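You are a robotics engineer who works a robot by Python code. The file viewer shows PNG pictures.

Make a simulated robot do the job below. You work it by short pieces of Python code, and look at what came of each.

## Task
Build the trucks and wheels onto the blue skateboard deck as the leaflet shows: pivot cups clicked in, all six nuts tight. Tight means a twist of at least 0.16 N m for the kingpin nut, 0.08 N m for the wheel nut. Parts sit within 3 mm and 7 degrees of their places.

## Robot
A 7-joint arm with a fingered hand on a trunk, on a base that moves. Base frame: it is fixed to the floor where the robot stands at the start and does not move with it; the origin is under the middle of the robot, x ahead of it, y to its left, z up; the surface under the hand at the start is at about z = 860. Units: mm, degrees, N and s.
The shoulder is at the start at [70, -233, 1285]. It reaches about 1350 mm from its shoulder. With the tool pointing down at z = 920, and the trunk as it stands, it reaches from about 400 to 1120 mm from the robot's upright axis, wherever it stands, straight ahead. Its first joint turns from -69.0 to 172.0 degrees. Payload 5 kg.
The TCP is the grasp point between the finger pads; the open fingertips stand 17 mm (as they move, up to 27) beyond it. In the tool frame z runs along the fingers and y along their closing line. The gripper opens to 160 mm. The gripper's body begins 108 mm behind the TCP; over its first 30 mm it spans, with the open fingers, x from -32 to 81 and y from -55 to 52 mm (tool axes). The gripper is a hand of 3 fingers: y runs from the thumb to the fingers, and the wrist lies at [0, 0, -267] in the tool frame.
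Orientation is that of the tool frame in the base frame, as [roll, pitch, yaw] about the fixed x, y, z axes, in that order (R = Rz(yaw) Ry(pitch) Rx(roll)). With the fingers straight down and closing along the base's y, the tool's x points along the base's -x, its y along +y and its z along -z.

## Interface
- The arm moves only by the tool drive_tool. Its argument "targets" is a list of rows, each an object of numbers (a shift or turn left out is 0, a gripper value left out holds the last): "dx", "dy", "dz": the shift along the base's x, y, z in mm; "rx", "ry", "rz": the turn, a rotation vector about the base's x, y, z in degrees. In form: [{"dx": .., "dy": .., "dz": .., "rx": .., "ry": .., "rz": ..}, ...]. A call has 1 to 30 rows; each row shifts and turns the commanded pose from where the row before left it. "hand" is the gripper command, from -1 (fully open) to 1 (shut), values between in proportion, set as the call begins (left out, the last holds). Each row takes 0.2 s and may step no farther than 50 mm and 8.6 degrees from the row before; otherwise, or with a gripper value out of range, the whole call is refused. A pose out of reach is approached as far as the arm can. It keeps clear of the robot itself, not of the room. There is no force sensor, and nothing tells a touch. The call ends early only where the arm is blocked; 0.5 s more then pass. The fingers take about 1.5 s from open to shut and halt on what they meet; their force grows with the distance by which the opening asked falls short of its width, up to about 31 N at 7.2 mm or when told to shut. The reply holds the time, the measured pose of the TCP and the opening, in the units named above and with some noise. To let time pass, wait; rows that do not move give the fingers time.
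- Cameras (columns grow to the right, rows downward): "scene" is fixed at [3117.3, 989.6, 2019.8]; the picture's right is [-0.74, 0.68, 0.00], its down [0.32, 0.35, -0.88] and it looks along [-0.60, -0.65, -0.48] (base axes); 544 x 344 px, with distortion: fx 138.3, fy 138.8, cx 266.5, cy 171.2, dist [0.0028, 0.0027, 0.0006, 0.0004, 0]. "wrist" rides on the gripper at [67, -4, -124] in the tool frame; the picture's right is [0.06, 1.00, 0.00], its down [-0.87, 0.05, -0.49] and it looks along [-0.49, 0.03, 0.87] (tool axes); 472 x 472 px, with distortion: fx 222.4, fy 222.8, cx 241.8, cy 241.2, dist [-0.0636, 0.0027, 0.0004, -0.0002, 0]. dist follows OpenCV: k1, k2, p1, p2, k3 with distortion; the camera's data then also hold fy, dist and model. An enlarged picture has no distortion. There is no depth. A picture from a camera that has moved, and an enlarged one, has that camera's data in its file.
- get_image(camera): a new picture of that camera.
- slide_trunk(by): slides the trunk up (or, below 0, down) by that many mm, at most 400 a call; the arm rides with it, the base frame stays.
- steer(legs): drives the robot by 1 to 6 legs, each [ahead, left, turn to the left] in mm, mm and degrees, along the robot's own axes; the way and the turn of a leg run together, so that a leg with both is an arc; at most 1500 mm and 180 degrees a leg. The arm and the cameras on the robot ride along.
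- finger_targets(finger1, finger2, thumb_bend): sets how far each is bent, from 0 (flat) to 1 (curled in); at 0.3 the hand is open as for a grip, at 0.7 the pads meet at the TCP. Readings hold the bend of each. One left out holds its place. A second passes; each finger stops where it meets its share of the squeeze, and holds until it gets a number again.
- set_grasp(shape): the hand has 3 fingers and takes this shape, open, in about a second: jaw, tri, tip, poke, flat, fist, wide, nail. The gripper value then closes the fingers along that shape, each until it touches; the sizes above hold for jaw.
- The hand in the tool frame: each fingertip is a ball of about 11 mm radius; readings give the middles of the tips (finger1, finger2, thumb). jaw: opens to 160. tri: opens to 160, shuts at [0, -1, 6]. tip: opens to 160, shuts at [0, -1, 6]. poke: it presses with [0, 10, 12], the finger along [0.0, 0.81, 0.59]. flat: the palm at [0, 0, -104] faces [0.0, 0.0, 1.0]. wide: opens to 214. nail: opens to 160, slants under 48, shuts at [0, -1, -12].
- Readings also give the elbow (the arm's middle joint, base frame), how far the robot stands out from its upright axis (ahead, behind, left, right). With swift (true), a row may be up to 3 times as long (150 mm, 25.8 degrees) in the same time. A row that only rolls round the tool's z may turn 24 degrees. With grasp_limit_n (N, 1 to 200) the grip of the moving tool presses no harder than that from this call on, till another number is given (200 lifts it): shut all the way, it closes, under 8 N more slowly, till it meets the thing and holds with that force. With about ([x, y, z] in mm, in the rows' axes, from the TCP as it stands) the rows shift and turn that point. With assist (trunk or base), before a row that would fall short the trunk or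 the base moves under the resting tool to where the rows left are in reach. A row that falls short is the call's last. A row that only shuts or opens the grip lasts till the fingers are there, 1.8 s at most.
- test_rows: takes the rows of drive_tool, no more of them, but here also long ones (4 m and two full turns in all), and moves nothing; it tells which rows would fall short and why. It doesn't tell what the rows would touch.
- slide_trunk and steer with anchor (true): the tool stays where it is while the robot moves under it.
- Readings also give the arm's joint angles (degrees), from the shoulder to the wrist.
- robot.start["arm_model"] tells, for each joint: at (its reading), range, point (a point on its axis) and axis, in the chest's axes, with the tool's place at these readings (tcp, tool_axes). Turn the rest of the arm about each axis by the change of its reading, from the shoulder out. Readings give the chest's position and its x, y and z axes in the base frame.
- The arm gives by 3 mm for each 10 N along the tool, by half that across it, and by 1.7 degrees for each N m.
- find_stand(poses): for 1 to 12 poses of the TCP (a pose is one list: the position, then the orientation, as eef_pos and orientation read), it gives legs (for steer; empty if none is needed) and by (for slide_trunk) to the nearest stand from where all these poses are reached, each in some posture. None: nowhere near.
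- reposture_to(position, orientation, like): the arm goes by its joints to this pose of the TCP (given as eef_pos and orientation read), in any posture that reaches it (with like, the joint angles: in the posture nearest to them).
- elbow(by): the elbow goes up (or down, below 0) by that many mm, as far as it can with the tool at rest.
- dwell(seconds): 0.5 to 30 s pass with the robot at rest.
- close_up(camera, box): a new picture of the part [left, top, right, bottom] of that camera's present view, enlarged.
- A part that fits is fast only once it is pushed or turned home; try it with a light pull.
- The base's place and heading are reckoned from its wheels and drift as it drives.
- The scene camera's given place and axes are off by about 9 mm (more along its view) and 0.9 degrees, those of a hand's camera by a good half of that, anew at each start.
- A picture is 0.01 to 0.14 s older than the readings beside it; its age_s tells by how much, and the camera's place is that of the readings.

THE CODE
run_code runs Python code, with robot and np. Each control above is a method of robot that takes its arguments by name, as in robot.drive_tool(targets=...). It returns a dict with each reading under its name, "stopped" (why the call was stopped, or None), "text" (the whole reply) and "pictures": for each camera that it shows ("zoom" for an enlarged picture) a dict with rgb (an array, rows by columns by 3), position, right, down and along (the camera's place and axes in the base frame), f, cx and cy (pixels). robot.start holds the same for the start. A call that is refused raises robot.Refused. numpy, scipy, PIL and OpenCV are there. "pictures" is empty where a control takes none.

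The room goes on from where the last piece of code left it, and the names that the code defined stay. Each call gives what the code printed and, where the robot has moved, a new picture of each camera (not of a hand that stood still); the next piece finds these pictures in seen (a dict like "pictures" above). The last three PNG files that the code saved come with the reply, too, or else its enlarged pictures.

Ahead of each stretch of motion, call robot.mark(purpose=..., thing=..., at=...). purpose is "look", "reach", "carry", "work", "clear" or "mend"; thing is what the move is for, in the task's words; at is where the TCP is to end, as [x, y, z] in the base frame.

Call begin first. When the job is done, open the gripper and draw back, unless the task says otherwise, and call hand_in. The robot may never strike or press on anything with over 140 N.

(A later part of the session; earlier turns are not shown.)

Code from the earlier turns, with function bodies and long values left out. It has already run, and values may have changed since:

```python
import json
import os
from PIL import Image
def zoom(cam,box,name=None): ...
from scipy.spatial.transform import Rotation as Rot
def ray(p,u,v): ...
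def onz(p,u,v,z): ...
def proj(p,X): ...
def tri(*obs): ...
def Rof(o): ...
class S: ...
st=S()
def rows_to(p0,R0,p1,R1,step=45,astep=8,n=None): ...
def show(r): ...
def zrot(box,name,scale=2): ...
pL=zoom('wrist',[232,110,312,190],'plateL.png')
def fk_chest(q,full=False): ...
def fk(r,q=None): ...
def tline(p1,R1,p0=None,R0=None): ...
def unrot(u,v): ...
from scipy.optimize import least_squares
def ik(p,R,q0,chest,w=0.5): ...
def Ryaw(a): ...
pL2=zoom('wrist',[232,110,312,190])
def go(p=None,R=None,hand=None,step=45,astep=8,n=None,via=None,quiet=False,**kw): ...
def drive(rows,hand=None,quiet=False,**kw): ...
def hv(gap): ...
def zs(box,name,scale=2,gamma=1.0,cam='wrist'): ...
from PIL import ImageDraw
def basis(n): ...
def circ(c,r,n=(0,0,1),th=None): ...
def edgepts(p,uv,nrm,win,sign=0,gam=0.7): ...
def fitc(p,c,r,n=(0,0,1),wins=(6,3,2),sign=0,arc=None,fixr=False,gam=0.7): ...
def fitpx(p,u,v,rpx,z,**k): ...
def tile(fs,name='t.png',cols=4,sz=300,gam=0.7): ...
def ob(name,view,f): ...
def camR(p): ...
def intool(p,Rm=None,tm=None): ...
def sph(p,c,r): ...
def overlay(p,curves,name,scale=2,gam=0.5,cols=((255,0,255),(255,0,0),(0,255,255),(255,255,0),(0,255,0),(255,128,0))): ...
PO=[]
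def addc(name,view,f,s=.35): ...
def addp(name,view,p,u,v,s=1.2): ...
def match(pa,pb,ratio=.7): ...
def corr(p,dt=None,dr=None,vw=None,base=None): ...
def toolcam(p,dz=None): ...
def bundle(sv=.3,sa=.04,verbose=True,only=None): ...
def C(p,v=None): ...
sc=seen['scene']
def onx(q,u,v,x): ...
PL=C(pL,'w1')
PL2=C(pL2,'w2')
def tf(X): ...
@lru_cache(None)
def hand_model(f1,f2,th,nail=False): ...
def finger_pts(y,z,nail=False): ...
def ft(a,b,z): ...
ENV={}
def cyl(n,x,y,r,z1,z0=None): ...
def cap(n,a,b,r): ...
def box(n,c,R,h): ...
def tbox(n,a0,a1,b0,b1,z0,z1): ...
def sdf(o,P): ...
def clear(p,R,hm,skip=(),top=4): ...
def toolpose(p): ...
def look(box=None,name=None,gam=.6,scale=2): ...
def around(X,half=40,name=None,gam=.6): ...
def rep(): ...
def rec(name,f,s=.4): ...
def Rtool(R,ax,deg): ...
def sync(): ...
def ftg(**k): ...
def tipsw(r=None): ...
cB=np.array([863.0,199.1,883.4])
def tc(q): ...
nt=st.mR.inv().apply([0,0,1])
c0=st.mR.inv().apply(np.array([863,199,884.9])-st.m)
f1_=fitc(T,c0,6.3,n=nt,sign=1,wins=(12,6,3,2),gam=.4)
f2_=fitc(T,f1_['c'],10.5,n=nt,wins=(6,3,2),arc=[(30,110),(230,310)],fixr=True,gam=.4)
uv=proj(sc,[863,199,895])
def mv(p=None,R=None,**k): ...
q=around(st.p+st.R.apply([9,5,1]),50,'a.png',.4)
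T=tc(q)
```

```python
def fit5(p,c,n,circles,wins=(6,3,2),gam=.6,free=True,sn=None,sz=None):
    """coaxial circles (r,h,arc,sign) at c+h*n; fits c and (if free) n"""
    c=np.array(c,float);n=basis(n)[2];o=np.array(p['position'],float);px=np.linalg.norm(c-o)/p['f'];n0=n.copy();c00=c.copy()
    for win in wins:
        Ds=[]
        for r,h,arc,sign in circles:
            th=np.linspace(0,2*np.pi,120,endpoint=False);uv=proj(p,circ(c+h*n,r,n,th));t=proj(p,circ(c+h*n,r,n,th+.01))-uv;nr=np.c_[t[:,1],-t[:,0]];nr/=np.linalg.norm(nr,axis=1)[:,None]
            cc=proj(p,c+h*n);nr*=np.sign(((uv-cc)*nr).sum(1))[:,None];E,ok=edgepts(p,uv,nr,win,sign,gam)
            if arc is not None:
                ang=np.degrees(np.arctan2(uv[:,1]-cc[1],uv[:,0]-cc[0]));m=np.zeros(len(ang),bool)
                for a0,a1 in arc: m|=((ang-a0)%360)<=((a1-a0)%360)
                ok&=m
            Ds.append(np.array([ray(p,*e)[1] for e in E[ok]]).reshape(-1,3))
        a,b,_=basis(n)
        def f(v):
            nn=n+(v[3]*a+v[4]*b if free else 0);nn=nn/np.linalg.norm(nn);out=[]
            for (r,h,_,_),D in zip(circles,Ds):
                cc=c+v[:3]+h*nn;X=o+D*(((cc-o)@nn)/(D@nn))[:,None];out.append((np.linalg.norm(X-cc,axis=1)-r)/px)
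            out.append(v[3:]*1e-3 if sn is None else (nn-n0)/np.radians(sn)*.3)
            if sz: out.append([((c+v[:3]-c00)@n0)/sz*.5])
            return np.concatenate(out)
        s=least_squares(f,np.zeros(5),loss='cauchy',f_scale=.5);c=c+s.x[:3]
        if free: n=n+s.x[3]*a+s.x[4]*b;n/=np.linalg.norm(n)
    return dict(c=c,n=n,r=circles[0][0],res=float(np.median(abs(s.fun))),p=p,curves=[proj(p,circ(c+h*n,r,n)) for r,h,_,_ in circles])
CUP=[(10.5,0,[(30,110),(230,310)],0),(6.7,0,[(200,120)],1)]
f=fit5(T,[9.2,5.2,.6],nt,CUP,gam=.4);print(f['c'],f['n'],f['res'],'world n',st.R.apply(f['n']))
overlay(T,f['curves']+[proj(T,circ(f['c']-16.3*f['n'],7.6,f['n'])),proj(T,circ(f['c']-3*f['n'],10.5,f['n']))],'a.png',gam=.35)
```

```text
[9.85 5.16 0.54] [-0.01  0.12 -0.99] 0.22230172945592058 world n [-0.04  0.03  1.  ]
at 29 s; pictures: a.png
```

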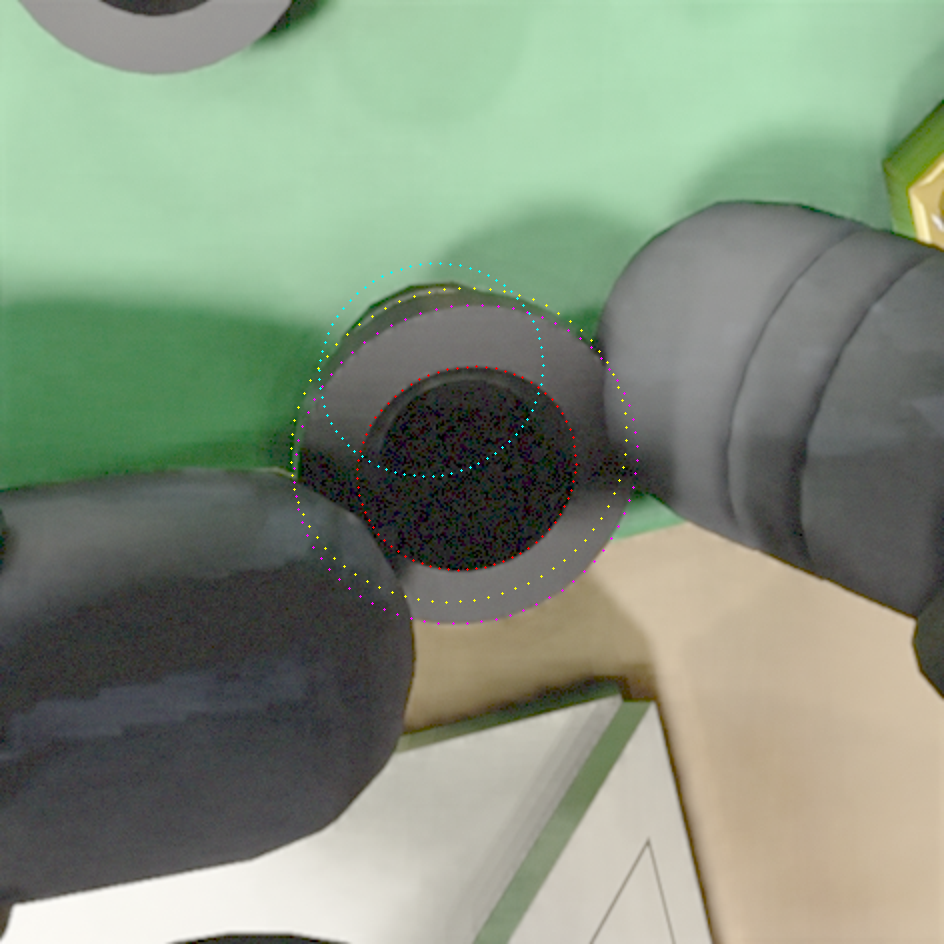

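```python
from scipy.interpolate import PchipInterpolator
from scipy.spatial.transform import Slerp
cupc,cupn=f['c'].copy(),f['n'].copy()
del ENV['cupB']
KL=np.array([626.6,465.0,1001.]);KR=np.array([593.9,101.0,1001.]);PLv=np.array([629.6,505.6,960.]);PRv=np.array([590.1,58.3,960.])
print(tf(KL),tf(KR))
tbox('deck',583-103,583+103,335-400,335+400,920,936);tbox('plateL',583-29,583+29,500,578,930,946);tbox('plateR',583-29,583+29,92,170,930,946)
cyl('kingL',*KL[:2],4.8,1001,940);cyl('kingR',*KR[:2],4.8,1001,940);cyl('pivL',*PLv[:2],12.4,960,940);cyl('pivR',*PRv[:2],12.4,960,940);cyl('bossL',*KL[:2],13.5,952,940);cyl('bossR',*KR[:2],13.5,952,940)
def curve(pts,R1=None,step=42,astep=7.5,rot=(0,1),ease=True,first=None,last=None):
    """smooth path from the commanded pose through pts; turning between the fractions rot of the way; returns poses"""
    P=np.array([st.p]+[np.array(x,float) for x in pts]);R1=st.R if R1 is None else R1
    s=np.r_[0,np.cumsum(np.linalg.norm(np.diff(P,axis=0),axis=1)+1e-6)];sp=PchipInterpolator(s/s[-1],P)
    u=np.linspace(0,1,600);X=sp(u);w=np.clip((u-rot[0])/(rot[1]-rot[0]),0,1);rv=(R1*st.R.inv()).as_rotvec(degrees=True)
    L=np.r_[0,np.cumsum(np.linalg.norm(np.diff(X,axis=0),axis=1))]
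    v=np.full(599,float(step))
    if ease: v=np.minimum(v,np.minimum(np.sqrt((first or 12)**2+L[1:]*22),np.sqrt((last or 12)**2+(L[-1]-L[1:])*22)))
    c=np.r_[0,np.cumsum(np.maximum(np.diff(L)/v,np.diff(w)*np.linalg.norm(rv)/astep)+1e-9)];n=max(1,int(np.ceil(c[-1])))
    uu=np.interp(np.linspace(0,c[-1],n+1)[1:],c,u)
    return [(sp(x),Rot.from_rotvec(rv*np.clip((x-rot[0])/(rot[1]-rot[0]),0,1),degrees=True)*st.R) for x in uu]
def torows(poses,p0=None,R0=None):
    rows=[];p0=st.p if p0 is None else p0;R0=st.R if R0 is None else R0
    for p,R in poses: rows+=rows_to(p0,R0,p,R,49.5,8.5);p0,R0=p,R
    return rows
def check(poses,hm,skip=(),top=3):
    best={};p0,R0=st.p,st.R
    for i,(p,R) in enumerate(poses):
        for k in(.33,.66,1):
            for d,n,h in clear(p0+(p-p0)*k,Rot.from_rotvec((R*R0.inv()).as_rotvec()*k)*R0,hm,skip,6):
                if n not in best or d<best[n][0]: best[n]=(d,n,h,i)
        p0,R0=p,R
    return sorted(best.values())[:top]
def run(poses,hm=None,skip=(),minc=0,**k):
    if hm is not None:
        c=check(poses,hm,skip);print('clear',c,len(poses))
        if c[0][0]<minc: raise Exception('too close')
    rows=torows(poses)
    if len(rows)<=30:
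        t=robot.test_rows(targets=rows)['text']
        if not t.startswith('every row'): raise Exception(t)
    r=drive(rows,quiet=True,**k);look()
    print('t',r['clock'],'cmd',st.p,'meas-cmd',st.m-st.p,'rot',(st.mR*st.R.inv()).as_rotvec(degrees=True),'gap',r['finger_gap'],'q',np.round(r['joint angles']).astype(int).tolist(),r['stopped'] or '');return r
def upright(R,n,to=(0,0,1)):
    w=R.apply(n);to=np.array(to,float);ax=np.cross(w,to);s=np.linalg.norm(ax)
    return R if s<1e-9 else Rot.from_rotvec(ax/s*np.arctan2(s,w@to))*R
hm=hand_model((23,7),'curl',(10,-5))
R1=upright(st.R,cupn);p1=PLv+[0,0,16+38]-R1.apply(cupc);print(p1)
run(curve([[835,198,985],[720,360,1050],p1+[8,-10,22],p1],R1),hm,minc=3)
q=around(PLv,75,'a.png')
```

```text
[ 583.69  517.84 1001.  ] [ 582.84  152.38 1001.  ]
[ 638.22  512.63 1014.04]
clear [(15.5, 'easel', 'f21', 0), (20.4, 'wallL', 'f12', 0), (25.3, 'wnutB', 'f12', 0)] 14
t 31.8 cmd [ 638.22  512.63 1014.04] meas-cmd [-1.3   0.6   1.45] rot [ 0.08  0.48 -0.04] gap 22.3 q [102, -3, -110, 92, -65, 17, 30]
at 32 s; pictures: scene, wrist, a.png
```

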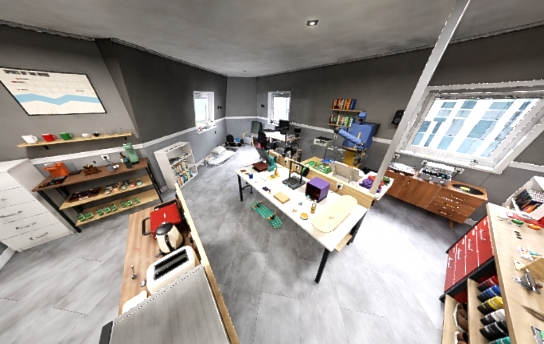

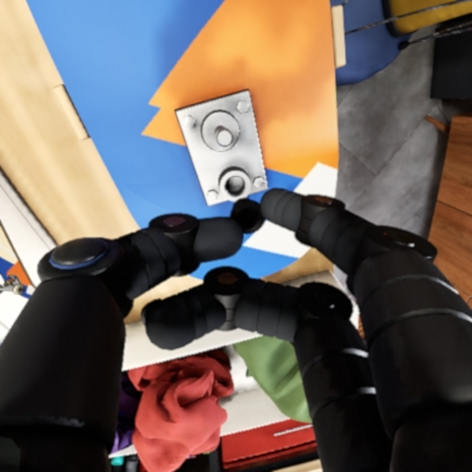

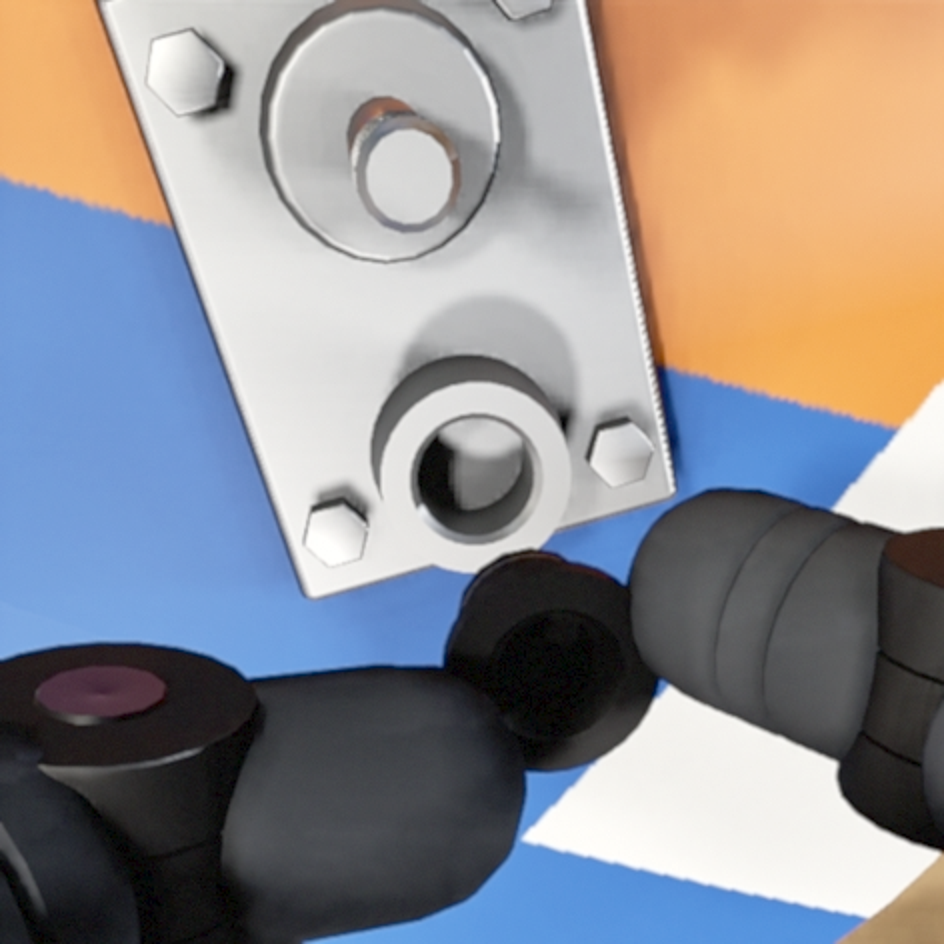

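```python
qa=around(PLv+[0,-20,0],60);qb=around(st.p+st.R.apply(cupc),40)
fs=[('Lpiv',fitc(qa,PLv,12.4,wins=(12,6,3,2),sign=-1,arc=[(130,340)])),('Lpivi',fitc(qa,PLv,8.2,wins=(8,4,2),sign=1,arc=[(200,330)])),('Lking',fitc(qa,KL,3.75,wins=(14,6,3,2),sign=-1)),('Lboss',fitc(qa,[*KL[:2],952],13.5,wins=(8,4,2),sign=-1))]
T=tc(qb);f=fit5(T,cupc,cupn,CUP,gam=.3);print('cup',f['c'],f['n'],f['res'],'world n',st.R.apply(f['n']),st.last['fingertips'])
tile(fs+[('cup',f)],cols=3,gam=.5)
for n,g in fs: print(n,g['c'],round(g['r'],2))
```

```text
cup [10.22  4.84 -0.68] [ 0.12  0.2  -0.97] 0.4918385482839955 world n [-0.12 -0.09  0.99] [[15.9, 21.5, 6.9], [-15.7, -25.0, -52.9], [0.2, -8.7, -5.7]]
Lpiv [629.56 504.56 960.  ] 12.23
Lpivi [629.55 504.58 960.  ] 8.47
Lking [ 625.99  464.72 1001.  ] 3.7
Lboss [626.22 464.99 952.  ] 13.09
at 32 s; pictures: t.png
```

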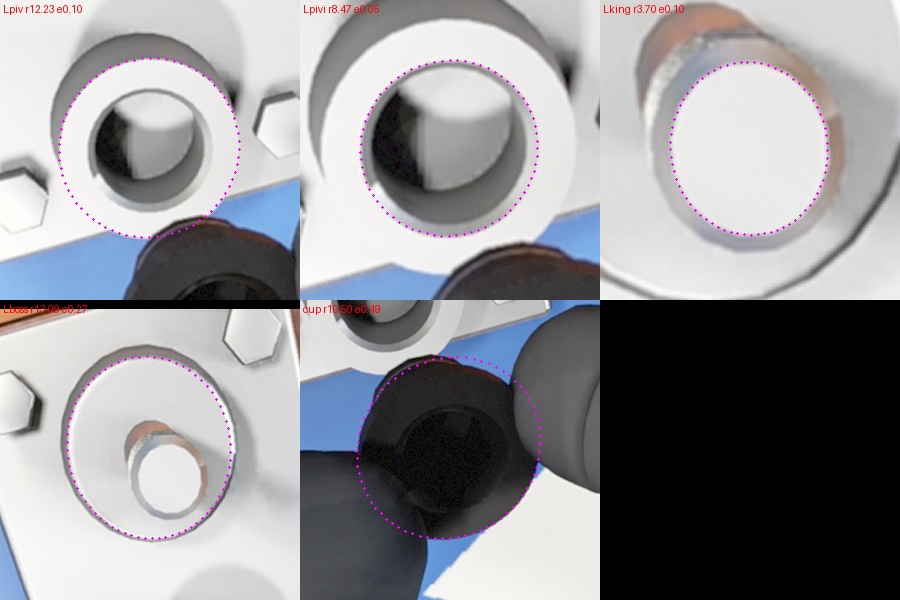

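```python
rec('Lpiv',fs[0][1]);rec('Lking',fs[2][1]);rec('Lboss',fs[3][1],1.0)
g=fitpx(PL2,175,273,18,1001,wins=(3,2),sign=-1);PO.append(('Lking','w2',pL2,proj(PL2,g['c']),.4))
g=fitpx(PL,175,269,18,1001,wins=(3,2),sign=-1);PO.append(('Lking','w1',pL,proj(PL,g['c']),.4))
fl=sorted(os.listdir('pics'));print(fl[-40:])
im=Image.open('pics/'+fl[-1]);print(im.info)
```

```text
['090_wrist.json', '090_wrist.png', '092_wrist.json', '092_wrist.png', '093_zoom.json', '093_zoom.png', '094_scene.json', '094_scene.png', '094_wrist.json', '094_wrist.png', '095_zoom.json', '095_zoom.png', '097_wrist.json', '097_wrist.png', '098_wrist.json', '098_wrist.png', '099_zoom.json', '099_zoom.png', '100_scene.json', '100_scene.png', '100_wrist.json', '100_wrist.png', '103_wrist.json', '103_wrist.png', '104_wrist.json', '104_wrist.png', '105_zoom.json', '105_zoom.png', '106_scene.json', '106_scene.png', '106_wrist.json', '106_wrist.png', '107_wrist.json', '107_wrist.png', '108_zoom.json', '108_zoom.png', '109_wrist.json', '109_wrist.png', '110_zoom.json', '110_zoom.png']
{}
at 32 s; pictures: none, as the robot has not moved
```

```python
def loadpic(n):
    d=json.load(open('pics/%s.json'%n));d={k:(np.array(v) if isinstance(v,list) else v) for k,v in d.items()};d['rgb']=np.array(Image.open('pics/%s.png'%n).convert('RGB'));return d
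print([x for x in fl if 'zoom.png' in x][-10:])
pa=loadpic('093_zoom');pb=loadpic('099_zoom');print({k:v for k,v in pa.items() if k!='rgb'})
def warp(T,c,half=16,sz=460,gam=.35):
    """picture re-centred on c, at a fixed scale"""
    cc=proj(T,c);h=half*T['f']/((c-T['position'])@T['along'])
    return Image.fromarray((255*(T['rgb']/255.)**gam).astype(np.uint8)).transform((sz,sz),Image.EXTENT,(cc[0]-h+.5,cc[1]-h+.5,cc[0]+h+.5,cc[1]+h+.5),Image.BICUBIC)
W=Image.new('RGB',(1380,460))
for i,p in enumerate((pa,pb,qb['raw'])): W.paste(warp(toolcam(p),np.array([9.5,5.1,.5])),(460*i,0))
W.save('a.png')
```

```text
['059_zoom.png', '070_zoom.png', '081_zoom.png', '088_zoom.png', '093_zoom.png', '095_zoom.png', '099_zoom.png', '105_zoom.png', '108_zoom.png', '110_zoom.png']
{'position': array([ 857. ,  137.2, 1009.1]), 'right': array([-0.94,  0.33,  0.07]), 'down': array([0.32, 0.81, 0.5 ]), 'along': array([ 0.1 ,  0.49, -0.87]), 'f': 862.2, 'cx': 207.1, 'cy': 327.8, 'age_s': 0.101}
at 32 s; pictures: a.png
```

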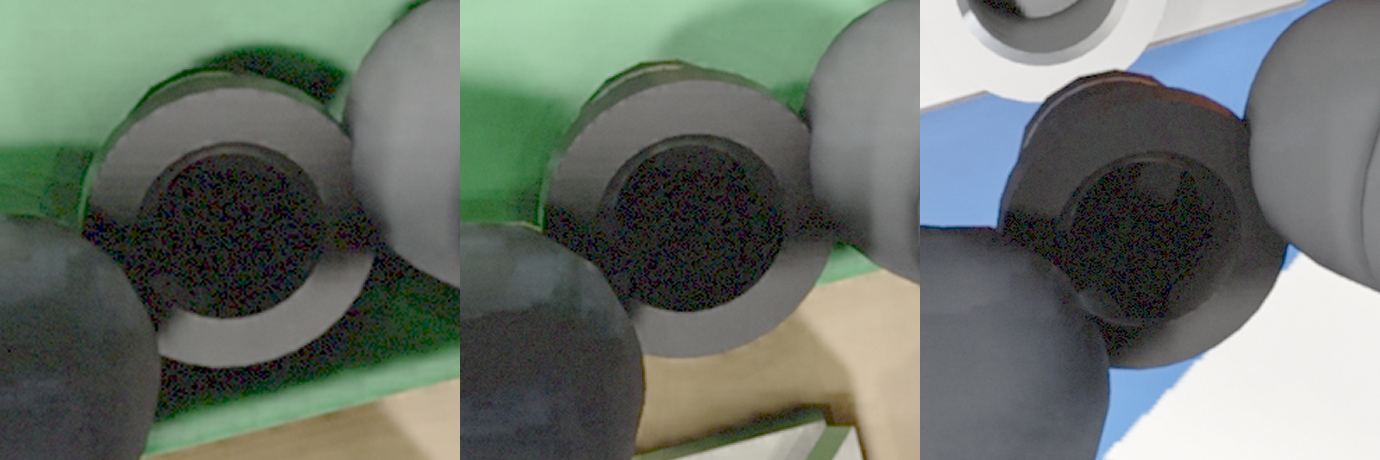

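```python
Ta=toolcam(pa);n_up=np.array([0,.07,-1])/np.linalg.norm([0,.07,-1]);ca=np.array([9.2,5.17,.57])
cs=[proj(Ta,circ(ca,10.5,n_up)),proj(Ta,circ(ca-2.5*n_up,10.5,n_up)),proj(Ta,circ(ca-14*n_up,7.5,n_up))]
def ovcrop(T,curves,c,half=16,sz=700,gam=.35):
    im=warp(T,c,half,sz,gam);cc=proj(T,c);h=half*T['f']/((c-T['position'])@T['along']);d=ImageDraw.Draw(im);cols=((255,0,255),(255,0,0),(0,255,255),(255,255,0),(0,255,0),(255,128,0))
    for i,uv in enumerate(curves):
        for q in (np.atleast_2d(uv)-cc+h)*sz/(2*h): d.ellipse([q[0]-1.5,q[1]-1.5,q[0]+.5,q[1]+.5],fill=cols[i%6])
    return im
def side(ims,name='a.png'):
    W=Image.new('RGB',(sum(i.size[0] for i in ims),ims[0].size[1]));x=0
    for i in ims: W.paste(i,(x,0));x+=i.size[0]
    W.save(name)
CUP=[(10.5,0,[(20,105)],0),(10.5,-2.5,[(285,315),(182,205)],0),(7.5,-14,[(215,285)],0),(6.7,0,[(20,110),(220,320)],1)]
f=fit5(T,[9.6,5.1,0],[-.02,.16,-1],CUP,gam=.35,wins=(8,4,2));print('cup',f['c'],f['n'],f['res'],'world n',st.R.apply(f['n']))
side([ovcrop(Ta,cs,ca),ovcrop(T,f['curves'],ca)])
```

```text
cup [7.91 5.12 2.47] [-0.02  0.18 -0.98] 0.2805672410417397 world n [-0.05  0.03  1.  ]
at 32 s; pictures: a.png
```

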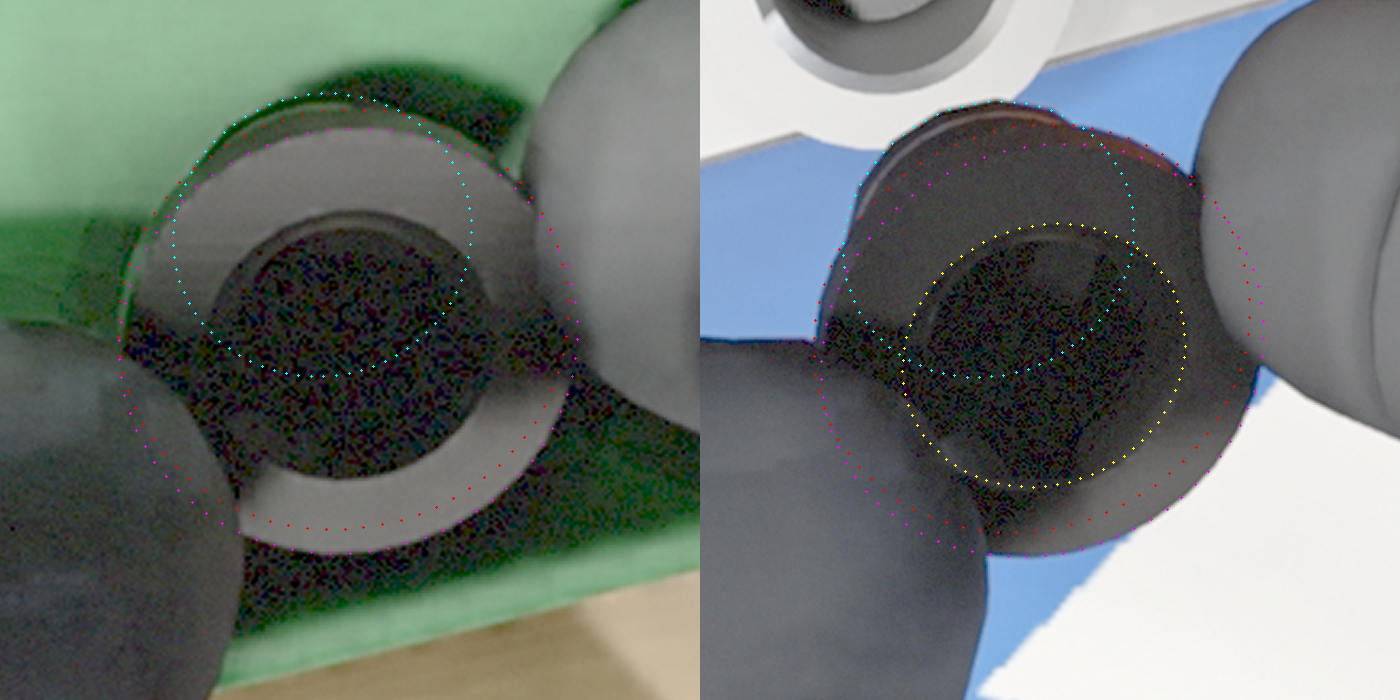

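```python
def hexpts(c,af,ang,n=(0,0,1),m=10,a=None):
    a0,b0,n=basis(n) if a is None else (np.array(a,float),np.cross(n,a),np.array(n,float))
    P=[];N=[]
    for k in range(6):
        t=np.radians(ang+60*k);u=np.cos(t)*a0+np.sin(t)*b0;v=np.cross(n,u)
        for s in np.linspace(-.8,.8,m): P.append(c+u*af/2+v*s*af/2*np.tan(np.pi/6));N.append(u)
    return np.array(P),np.array(N)
def fithex(p,c,af,n=(0,0,1),ang=None,wins=(5,3,2),sign=0,gam=.7,arc=None,a=None,fixaf=False):
    """ang: direction of a flat's normal (deg from a; for n=+z, a=+x)"""
    n=np.array(n,float);n/=np.linalg.norm(n)
    if a is None: a=np.array([1,0,0.]) if abs(n[0])<.8 else np.array([0,1,0.])
    a=np.array(a,float)-n*(np.array(a,float)@n);a/=np.linalg.norm(a);b=np.cross(n,a);o=np.array(p['position'],float);best=None
    for ang0 in ((0,15,30,45) if ang is None else (ang,)):
        cc=np.array(c,float);A=af;an=ang0;px=np.linalg.norm(cc-o)/p['f']
        try:
          for win in wins:
            P,N=hexpts(cc,A,an,n,a=a);uv=proj(p,P);t=proj(p,P+np.cross(n,N)*.1)-uv;nr=np.c_[t[:,1],-t[:,0]];nr/=np.linalg.norm(nr,axis=1)[:,None];c2=proj(p,cc);nr*=np.sign(((uv-c2)*nr).sum(1))[:,None]
            E,ok=edgepts(p,uv,nr,win,sign,gam)
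            if arc is not None:
                ag=np.degrees(np.arctan2(uv[:,1]-c2[1],uv[:,0]-c2[0]));m=np.zeros(len(ag),bool)
                for a0,a1 in arc: m|=((ag-a0)%360)<=((a1-a0)%360)
                ok&=m
            k=np.repeat(np.arange(6),10)[ok];D=np.array([ray(p,*e)[1] for e in E[ok]]);X=o+D*(((cc-o)@n)/(D@n))[:,None];xy=np.c_[(X-cc)@a,(X-cc)@b]
            def f(v): t=np.radians(v[3]+60*k);return np.r_[((xy[:,0]-v[0])*np.cos(t)+(xy[:,1]-v[1])*np.sin(t)-v[2]/2)/px,(v[2]-af)*(100 if fixaf else .3)]
            s=least_squares(f,[0,0,A,an],loss='cauchy',f_scale=.5);cc=cc+s.x[0]*a+s.x[1]*b;A,an=s.x[2:]
        except Exception: continue
        sc_=np.sum(abs(s.fun[:-1])<.6)
        if best is None or sc_>best['sc']: best=dict(c=cc,af=A,r=A/2,ang=an%60,n=n,p=p,sc=sc_,res=float(np.median(abs(s.fun))),curves=[proj(p,hexpts(cc,A,an,n,a=a)[0])])
    return best
BOLT={'Lb1':[605.3,455.5,945.5],'Lb2':[610.7,514.5,945.5],'Lb3':[647.5,451.8,945.5],'Lb4':[652.7,511,945.5]}
ims=[]
for (n,c),uv in zip(BOLT.items(),((124,140),(366,184),(94,322),(321,360))):
    c=onz(PL2,*uv,945.5)
    for P_,raw,v in((PL,pL,'w1'),(PL2,pL2,'w2'),(qa,qa['raw'],qa['view'])):
        g=fithex(P_,c,9.5,wins=(8,4,2,1.5));print(n,v,g['c'],round(g['af'],2),round(g['ang'],1),g['sc']);ims.append(ovcrop(P_,g['curves'],g['c'],8,115,.8));PO.append((n,v,raw,proj(P_,g['c']),.7))
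side(ims)
ZP={}
bundle(.6,.12,only=['Lpiv','Lking','Lboss','Lb1','Lb2','Lb3','Lb4','cupA','washD'])
```

```text
Lb1 w1 [605.4  455.11 945.5 ] 7.78 24.4 56
Lb1 w2 [605.33 455.27 945.5 ] 7.75 24.6 52
Lb1 v14 [604.32 454.87 945.5 ] 8.02 25.2 38
Lb2 w1 [610.52 513.22 945.5 ] 8.06 24.7 49
Lb2 w2 [610.52 513.19 945.5 ] 7.97 24.9 47
Lb2 v14 [609.41 513.15 945.5 ] 8.17 22.1 40
Lb3 w1 [646.42 451.41 945.5 ] 7.76 24.3 58
Lb3 w2 [646.22 451.53 945.5 ] 7.74 24.4 57
Lb3 v14 [645.31 451.33 945.5 ] 7.84 24.2 52
Lb4 w1 [651.63 509.44 945.5 ] 7.82 25.7 49
Lb4 w2 [651.51 509.4  945.5 ] 7.79 26.0 50
Lb4 v14 [650.68 509.54 945.5 ] 8.5 25.2 49
dt [-8.03  0.54  8.03] +- [0.87 1.03 1.19] dr [ 0.35  0.2  -0.39] +- [0.12 0.11 0.15] base [-0.69  0.23 -0.02] rms 0.24 cost 7.3
  v7 [ 0.05 -0.03  0.33  0.   -0.01  0.02]
  w0 [ 0.   -0.05 -0.1  -0.05  0.03 -0.05]
  w1 [-0.11  0.09 -0.22  0.04  0.02  0.02]
  w2 [ 0.15 -0.14  0.21  0.01 -0.05  0.04]
  w3 [-0.14 -0.09 -0.24 -0.02  0.02  0.02]
  v14 [ 0.05  0.23  0.04 -0.01  0.   -0.02]
  Lb1 [605.17 454.28 946.51] +- [0.82 0.82 2.29] [('w1', 0.1), ('w2', 0.4), ('v14', 0.2)]
  Lb2 [610.24 512.13 946.64] +- [0.85 0.91 2.35] [('w1', 0.2), ('w2', 0.2), ('v14', 0.0)]
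  Lb3 [645.91 450.68 946.89] +- [0.95 0.81 3.2 ] [('w1', 0.6), ('w2', 0.3), ('v14', 0.5)]
  Lb4 [651.11 508.33 947.13] +- [1.   0.99 2.99] [('w1', 0.2), ('w2', 0.4), ('v14', 0.6)]
  Lking [626.65 464.4  998.18] +- [0.85 0.77 2.4 ] [('v14', 0.1), ('w2', 0.2), ('w1', 0.0)]
  Lpiv [630.28 505.26 955.78] +- [0.88 0.86 2.29] [('w1', 0.2), ('w2', 0.2), ('v14', 0.2)]
  cupA [869.69 162.42 883.64] +- [0.95 0.89 1.5 ] [('w3', 0.3), ('w0', 0.4), ('w1', 0.4), ('v7', 0.3)]
  washD [759.45  50.45 869.4 ] +- [0.99 0.97 1.49] [('w0', 0.2), ('w1', 0.2), ('w3', 0.1)]
at 32 s; pictures: a.png
```

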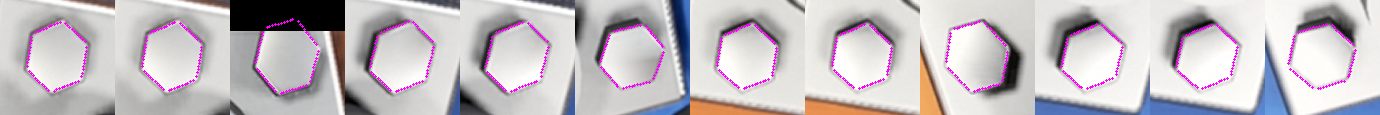

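```python
CUP=[(10.5,0,[(20,105)],0),(10.5,-2.5,[(285,315),(182,205)],0),(7.5,-13,[(215,285)],0),(6.7,0,[(20,110),(220,320)],1)]
def t2w(x): return st.p+st.R.apply(x)
def w2t(X): return st.R.inv().apply(np.array(X)-st.p)
def upt(): return st.R.inv().apply([0,0,1.])
T=tc(qb);f=fit5(T,[9.0,5.1,.8],[-.02,.18,-1],CUP,gam=.35,wins=(8,4,2),sz=.15);print('cup',f['c'],f['n'],f['res'],'world n',st.R.apply(f['n']))
cupc,cupn=f['c'],f['n']
g=fitc(tc(qa),w2t([630,505,956]),12.5,n=upt(),wins=(12,6,3,2),sign=-1,arc=[(130,340)],fixr=True);PLv=t2w(g['c']);print('pivot (commanded frame)',PLv)
g=fitc(tc(qa),w2t([626.6,464.4,998.2]),3.75,n=upt(),wins=(12,6,3,2),sign=-1,fixr=True);print('king',t2w(g['c']))
R1=upright(st.R,cupn);p1=PLv+[0,0,15+4]-R1.apply(cupc)
run(curve([p1],R1,step=15,last=5),hm,skip=['pivL'],minc=3)
qb=around(t2w(cupc),45,'a.png',.4)
```

```text
cup [7.61 4.74 3.93] [-0.04  0.24 -0.97] 0.5275648730837491 world n [-0.11  0.07  0.99]
pivot (commanded frame) [632.01 504.25 954.65]
king [ 627.87  462.52 1018.05]
clear [(17.9, 'plateL', 'f12', 2), (25.7, 'bossL', 'f12', 2), (26.4, 'kingL', 'f12', 2)] 3
t 32.7 cmd [640.08 508.96 976.58] meas-cmd [0.12 0.82 1.18] rot [0.09 0.04 0.04] gap 22.3 q [97, -1, -110, 90, -62, 19, 25]
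at 33 s; pictures: scene, wrist, a.png
```

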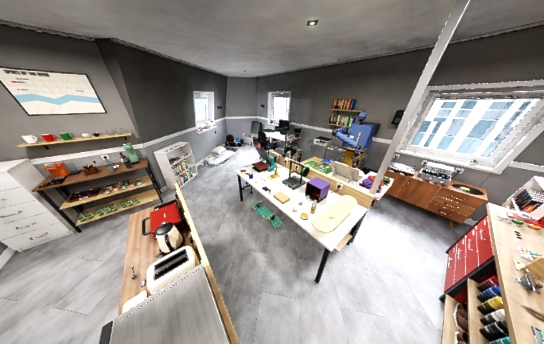

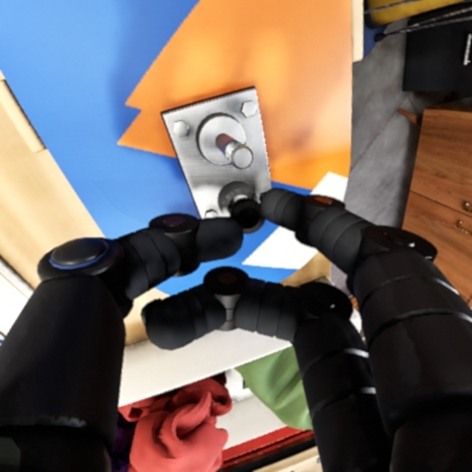

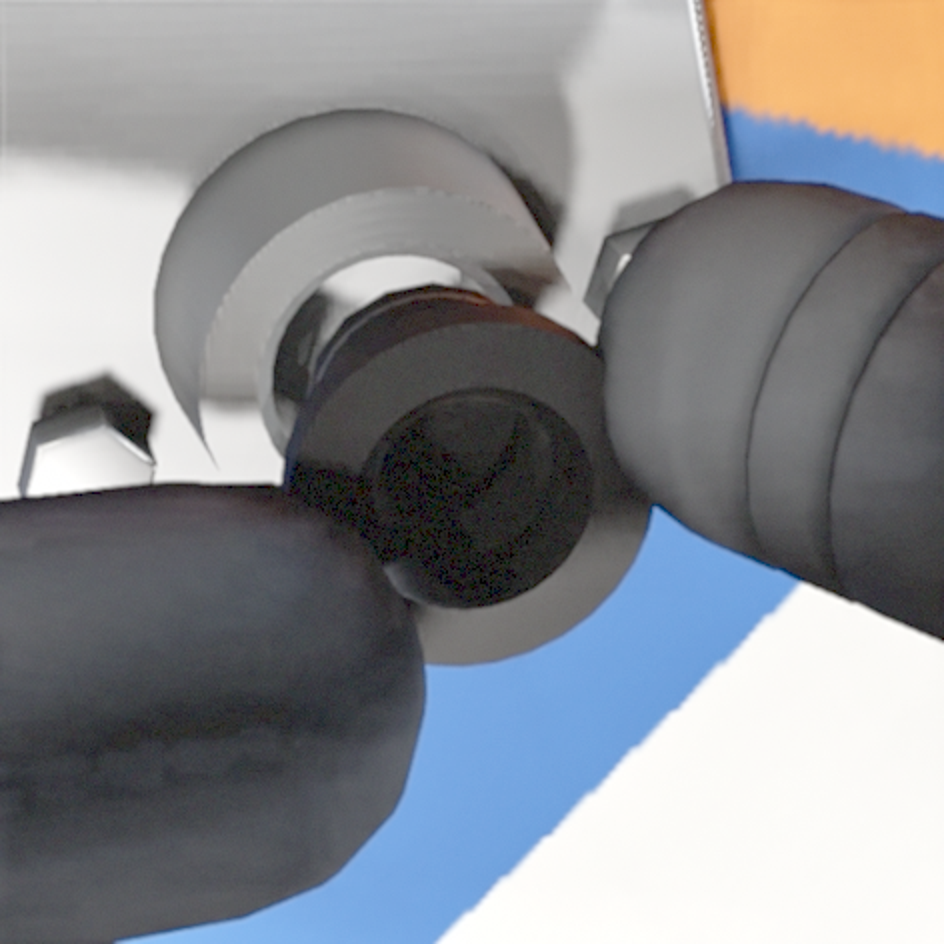

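```python
T=tc(qb)
f=fit5(T,[9.0,5.1,.8],[-.02,.18,-1],[(10.5,0,[(20,105),(215,310)],0),(6.7,0,[(0,110),(200,350)],1)],gam=.35,wins=(8,4,2));print('cup top only',f['c'],f['n'],f['res'],'world n',st.R.apply(f['n']))
f2=fit5(T,f['c'],f['n'],[(10.5,0,[(20,105),(215,310)],0),(6.7,0,[(0,110),(200,350)],1),(7.5,-13,[(215,285)],1)],gam=.35,wins=(8,4,2));print('cup with foot',f2['c'],f2['n'],f2['res'],'world n',st.R.apply(f2['n']))
g=fit5(T,w2t(PLv),upt(),[(12.5,0,[(175,310)],0),(8.65,0,[(160,310)],0)],free=False,wins=(8,4,2));print('pivot',t2w(g['c']),g['res'])
for ff in(f,f2): print('foot',t2w(ff['c']-15*ff['n']))
side([ovcrop(T,f['curves'],ca,20),ovcrop(T,f2['curves']+g['curves'],ca+[3,-3,0],20)])
```

```text
cup top only [8.96 4.14 1.01] [-0.05  0.18 -0.98] 0.3256328534935888 world n [ 0.07 -0.02  1.  ]
cup with foot [9.08 4.11 0.71] [-0.05  0.19 -0.98] 0.35751567328380596 world n [ 0.06 -0.01  1.  ]
pivot [633.   500.27 965.3 ] 0.8205255936578377
foot [631.61 502.68 961.33]
foot [631.77 502.44 961.6 ]
at 33 s; pictures: a.png
```

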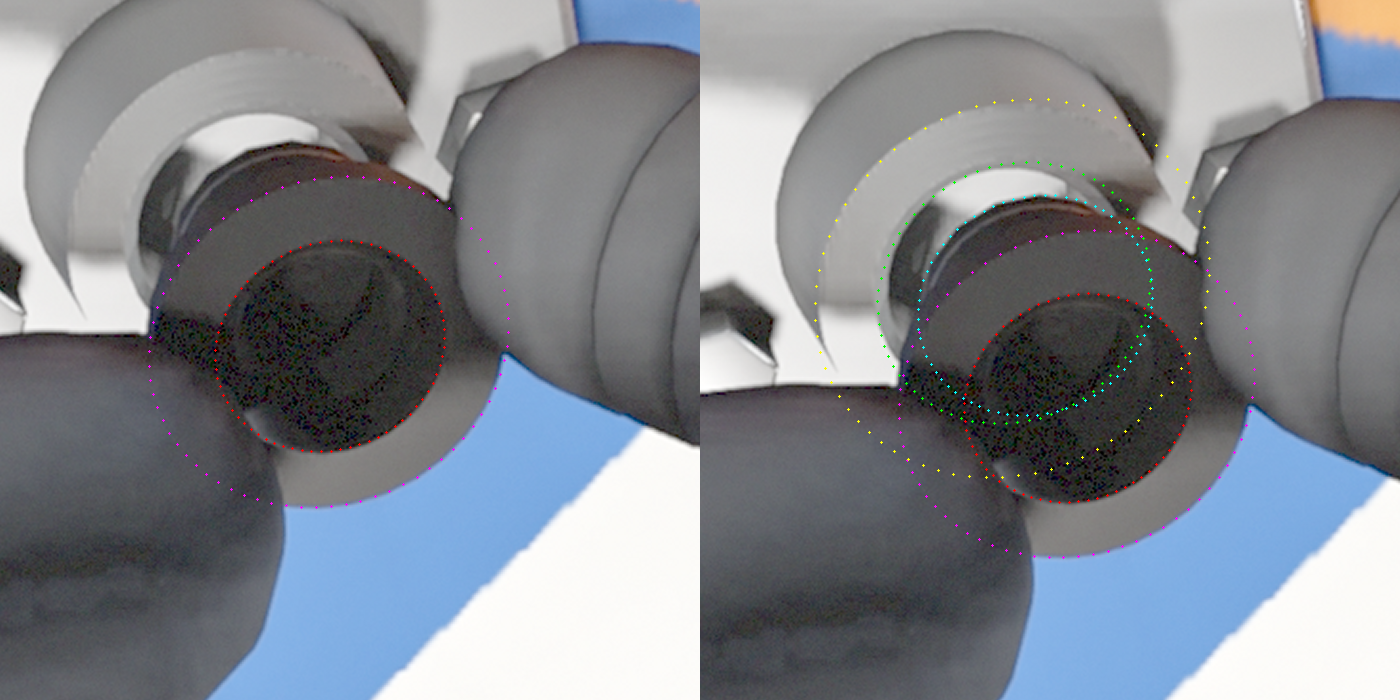

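```python
cupc,cupn=(f['c']+f2['c'])/2,f2['n']
g=fit5(T,w2t(PLv),upt(),[(12.5,0,[(185,305)],-1)],free=False,wins=(10,5,3,2),sz=.02);print('pivot',t2w(g['c']),g['res'])
qa=around([626.6,464.4,985],50);Tk=tc(qa)
k=fitc(Tk,w2t([628.3,463.5,997]),3.75,n=upt(),wins=(14,6,3,2),sign=0);print('king',t2w(k['c']),k['r'],k['res'])
b=fitc(Tk,w2t([628.3,463.5,950]),13.2,n=upt(),wins=(10,6,3,2),sign=0,arc=[(100,350)]);print('boss',t2w(b['c']),b['r'],b['res'])
side([ovcrop(T,g['curves'],g['c'],20),ovcrop(Tk,[proj(Tk,circ(x['c'],x['r'],x['n'])) for x in(k,b)],(k['c']+b['c'])/2,25,gam=1)])
```

```text
pivot [632.53 504.56 954.65] 0.1867689508253878
king [628.68 463.82 997.  ] 3.778080853064832 0.16560126733770156
boss [628.75 464.01 950.  ] 13.525958876272075 0.5444942967238101
at 33 s; pictures: a.png
```

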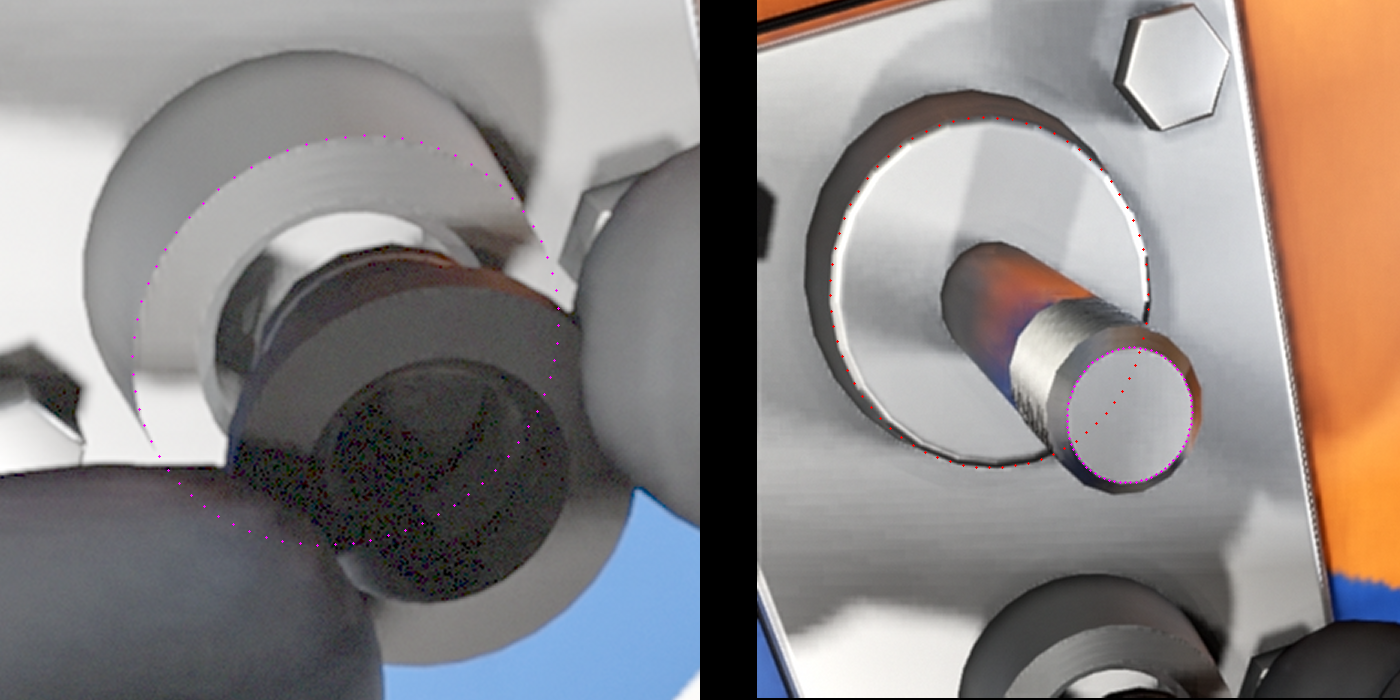

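```python
rec('Lking',dict(p=qa,c=qa['position']+(camR(qa)@camR(Tk).T)@(k['c']-Tk['position'])))
PLv=np.array([632.4,504.5,954.9])
R1=upright(st.R,cupn);p1=PLv+[0,0,15.5]-R1.apply(cupc)
robot.mark(purpose='carry',thing='pivot cup',at=(p1-[0,0,4]).tolist())
run([(p1+[0,0,2.5],R1),(p1+[0,0,1.5],R1),(p1-[0,0,.5],R1),(p1-[0,0,2.5],R1),(p1-[0,0,4.5],R1)])
print(st.last['fingertips'])
qb=around(t2w(cupc),45,'a.png',.4);T=tc(qb)
f=fit5(T,cupc,cupn,[(10.5,0,[(20,105),(215,310)],0),(6.7,0,[(0,110),(200,350)],1)],gam=.35,wins=(8,4,2));print('cup',f['c'],f['n'],f['res'],'world',t2w(f['c']),st.R.apply(f['n']))
```

```text
t 34.0 cmd [639.8  511.13 966.42] meas-cmd [0.57 0.96 0.51] rot [-0.03  0.46  0.02] gap 22.3 q [97, -2, -111, 91, -62, 16, 26] 
[[15.9, 21.5, 6.9], [-15.7, -25.0, -52.9], [-0.6, -9.7, -6.9]]
cup [8.75 4.3  1.56] [-0.05  0.17 -0.98] 0.39780269602645746 world [632.24 504.89 965.25] [ 0.01 -0.01  1.  ]
at 34 s; pictures: scene, wrist, a.png
```

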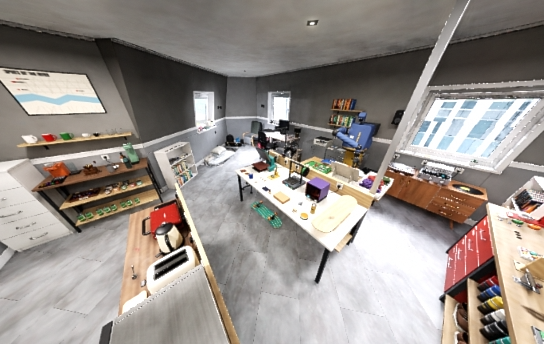

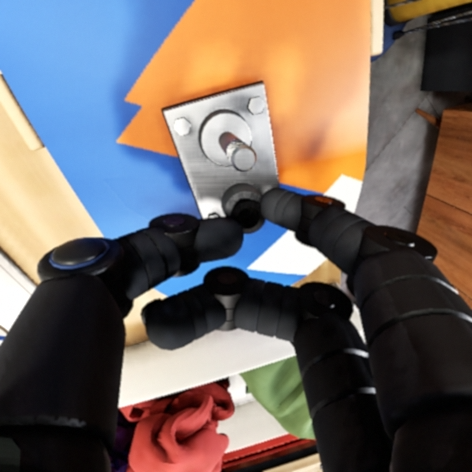

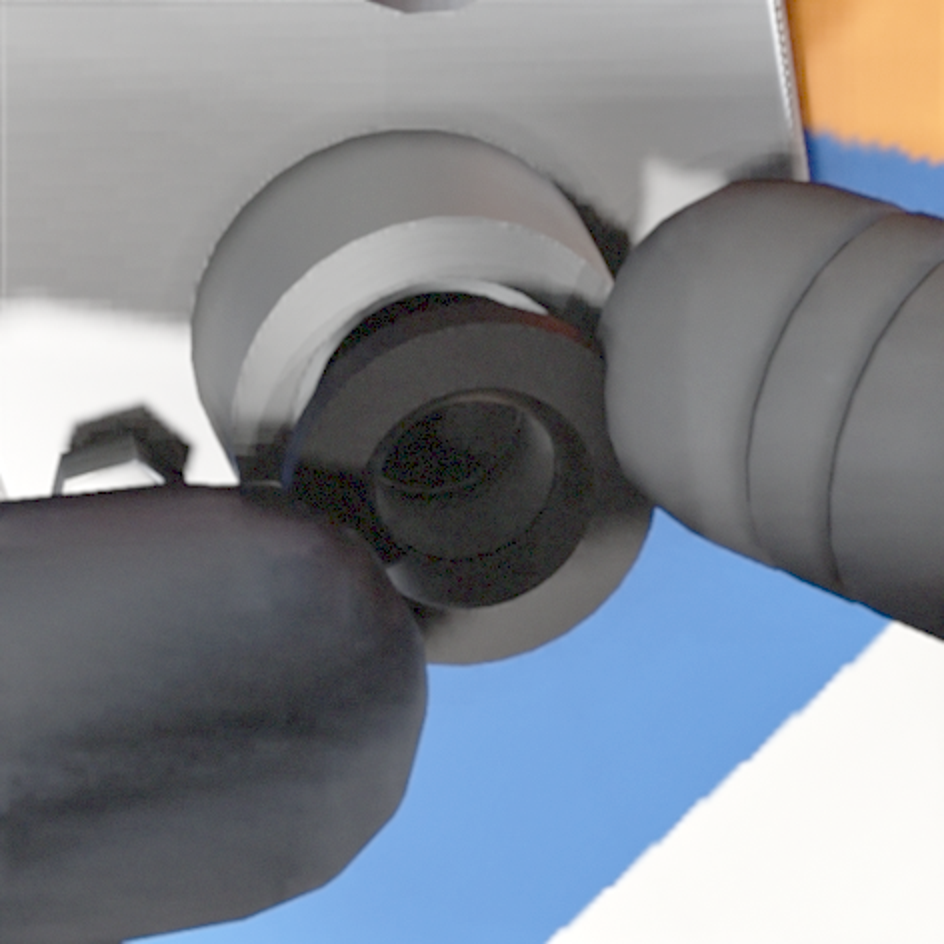

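```python
robot.mark(purpose='work',thing='pivot cup',at=st.p.tolist())
ftg(finger1=0.6,thumb_bend=0.6)
qb=around(t2w(cupc),45,'a.png',.4);T=tc(qb)
```

```text
t 34.9 tips [[15.2, 29.2, 6.0], [-15.7, -25.0, -52.9], [1.0, -20.2, -5.0]] bend [0.61, 1.0, 0.61] gap 37.2
at 35 s; pictures: scene, wrist, a.png
```

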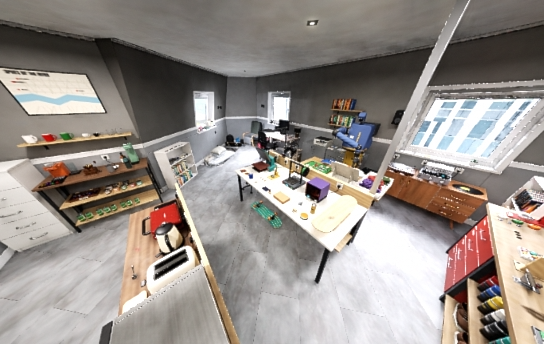

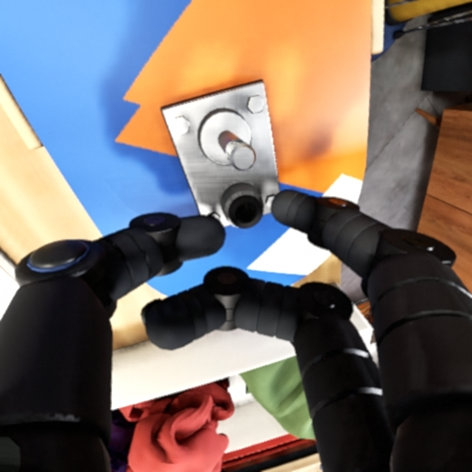

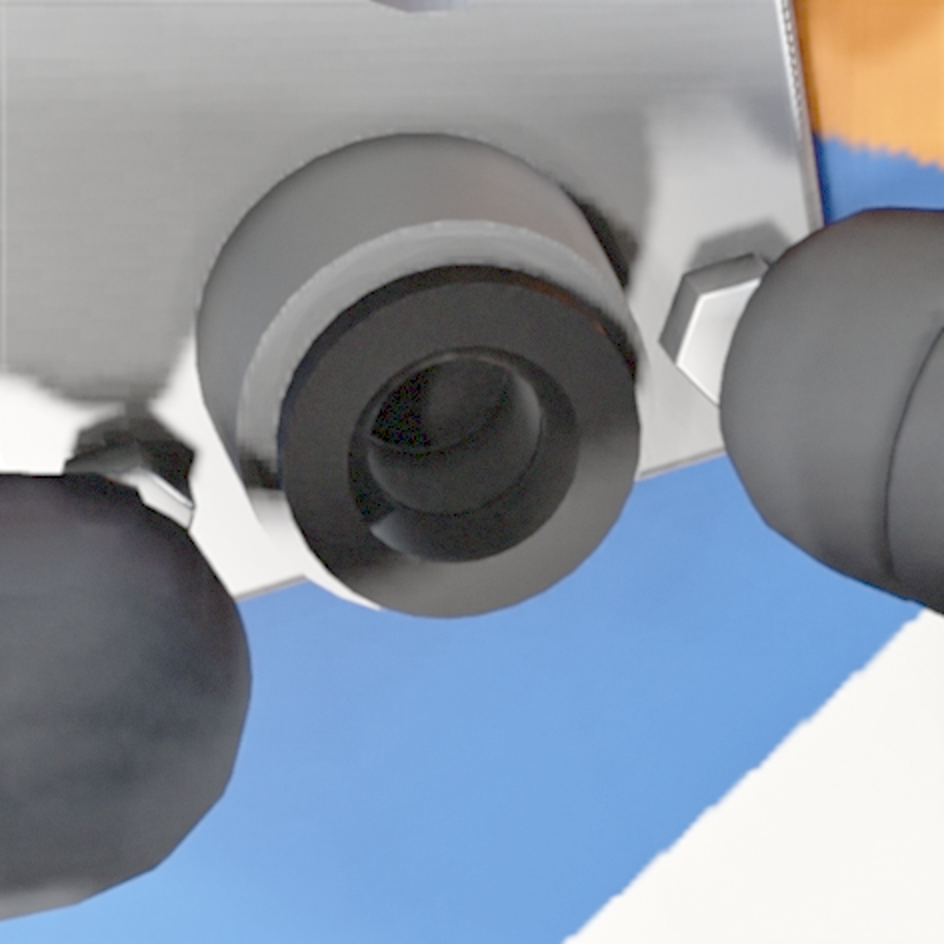

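```python
def cup_height(T,P,arc_b=[(185,305)],arc_c=[(0,180)]):
    g=fit5(T,w2t(P),upt(),[(12.5,0,arc_b,-1)],free=False,wins=(10,5,3,2),sz=.02)
    best=None
    for h in(2,4,6,8):
        f=fit5(T,g['c']+h*upt(),upt(),[(10.5,0,arc_c,1),(6.7,0,None,1)],free=False,gam=.35,wins=(8,4,2))
        if best is None or f['res']<best['res']: best=f
    f=best;o=T['position'];d=f['c']-o;A=np.c_[d,-upt()];s=np.linalg.lstsq(A,g['c']-o,rcond=None)[0]
    print('boss',t2w(g['c']),round(g['res'],2),'cup',t2w(f['c']),round(f['res'],2),'height if coaxial %.2f'%s[1]);side([ovcrop(T,g['curves']+f['curves'],g['c'],20)]);return g,f
g,f=cup_height(T,PLv)
```

```text
boss [632.26 504.38 954.9 ] 0.13 cup [632.19 503.96 960.08] 0.34 height if coaxial 4.39
at 35 s; pictures: a.png
```

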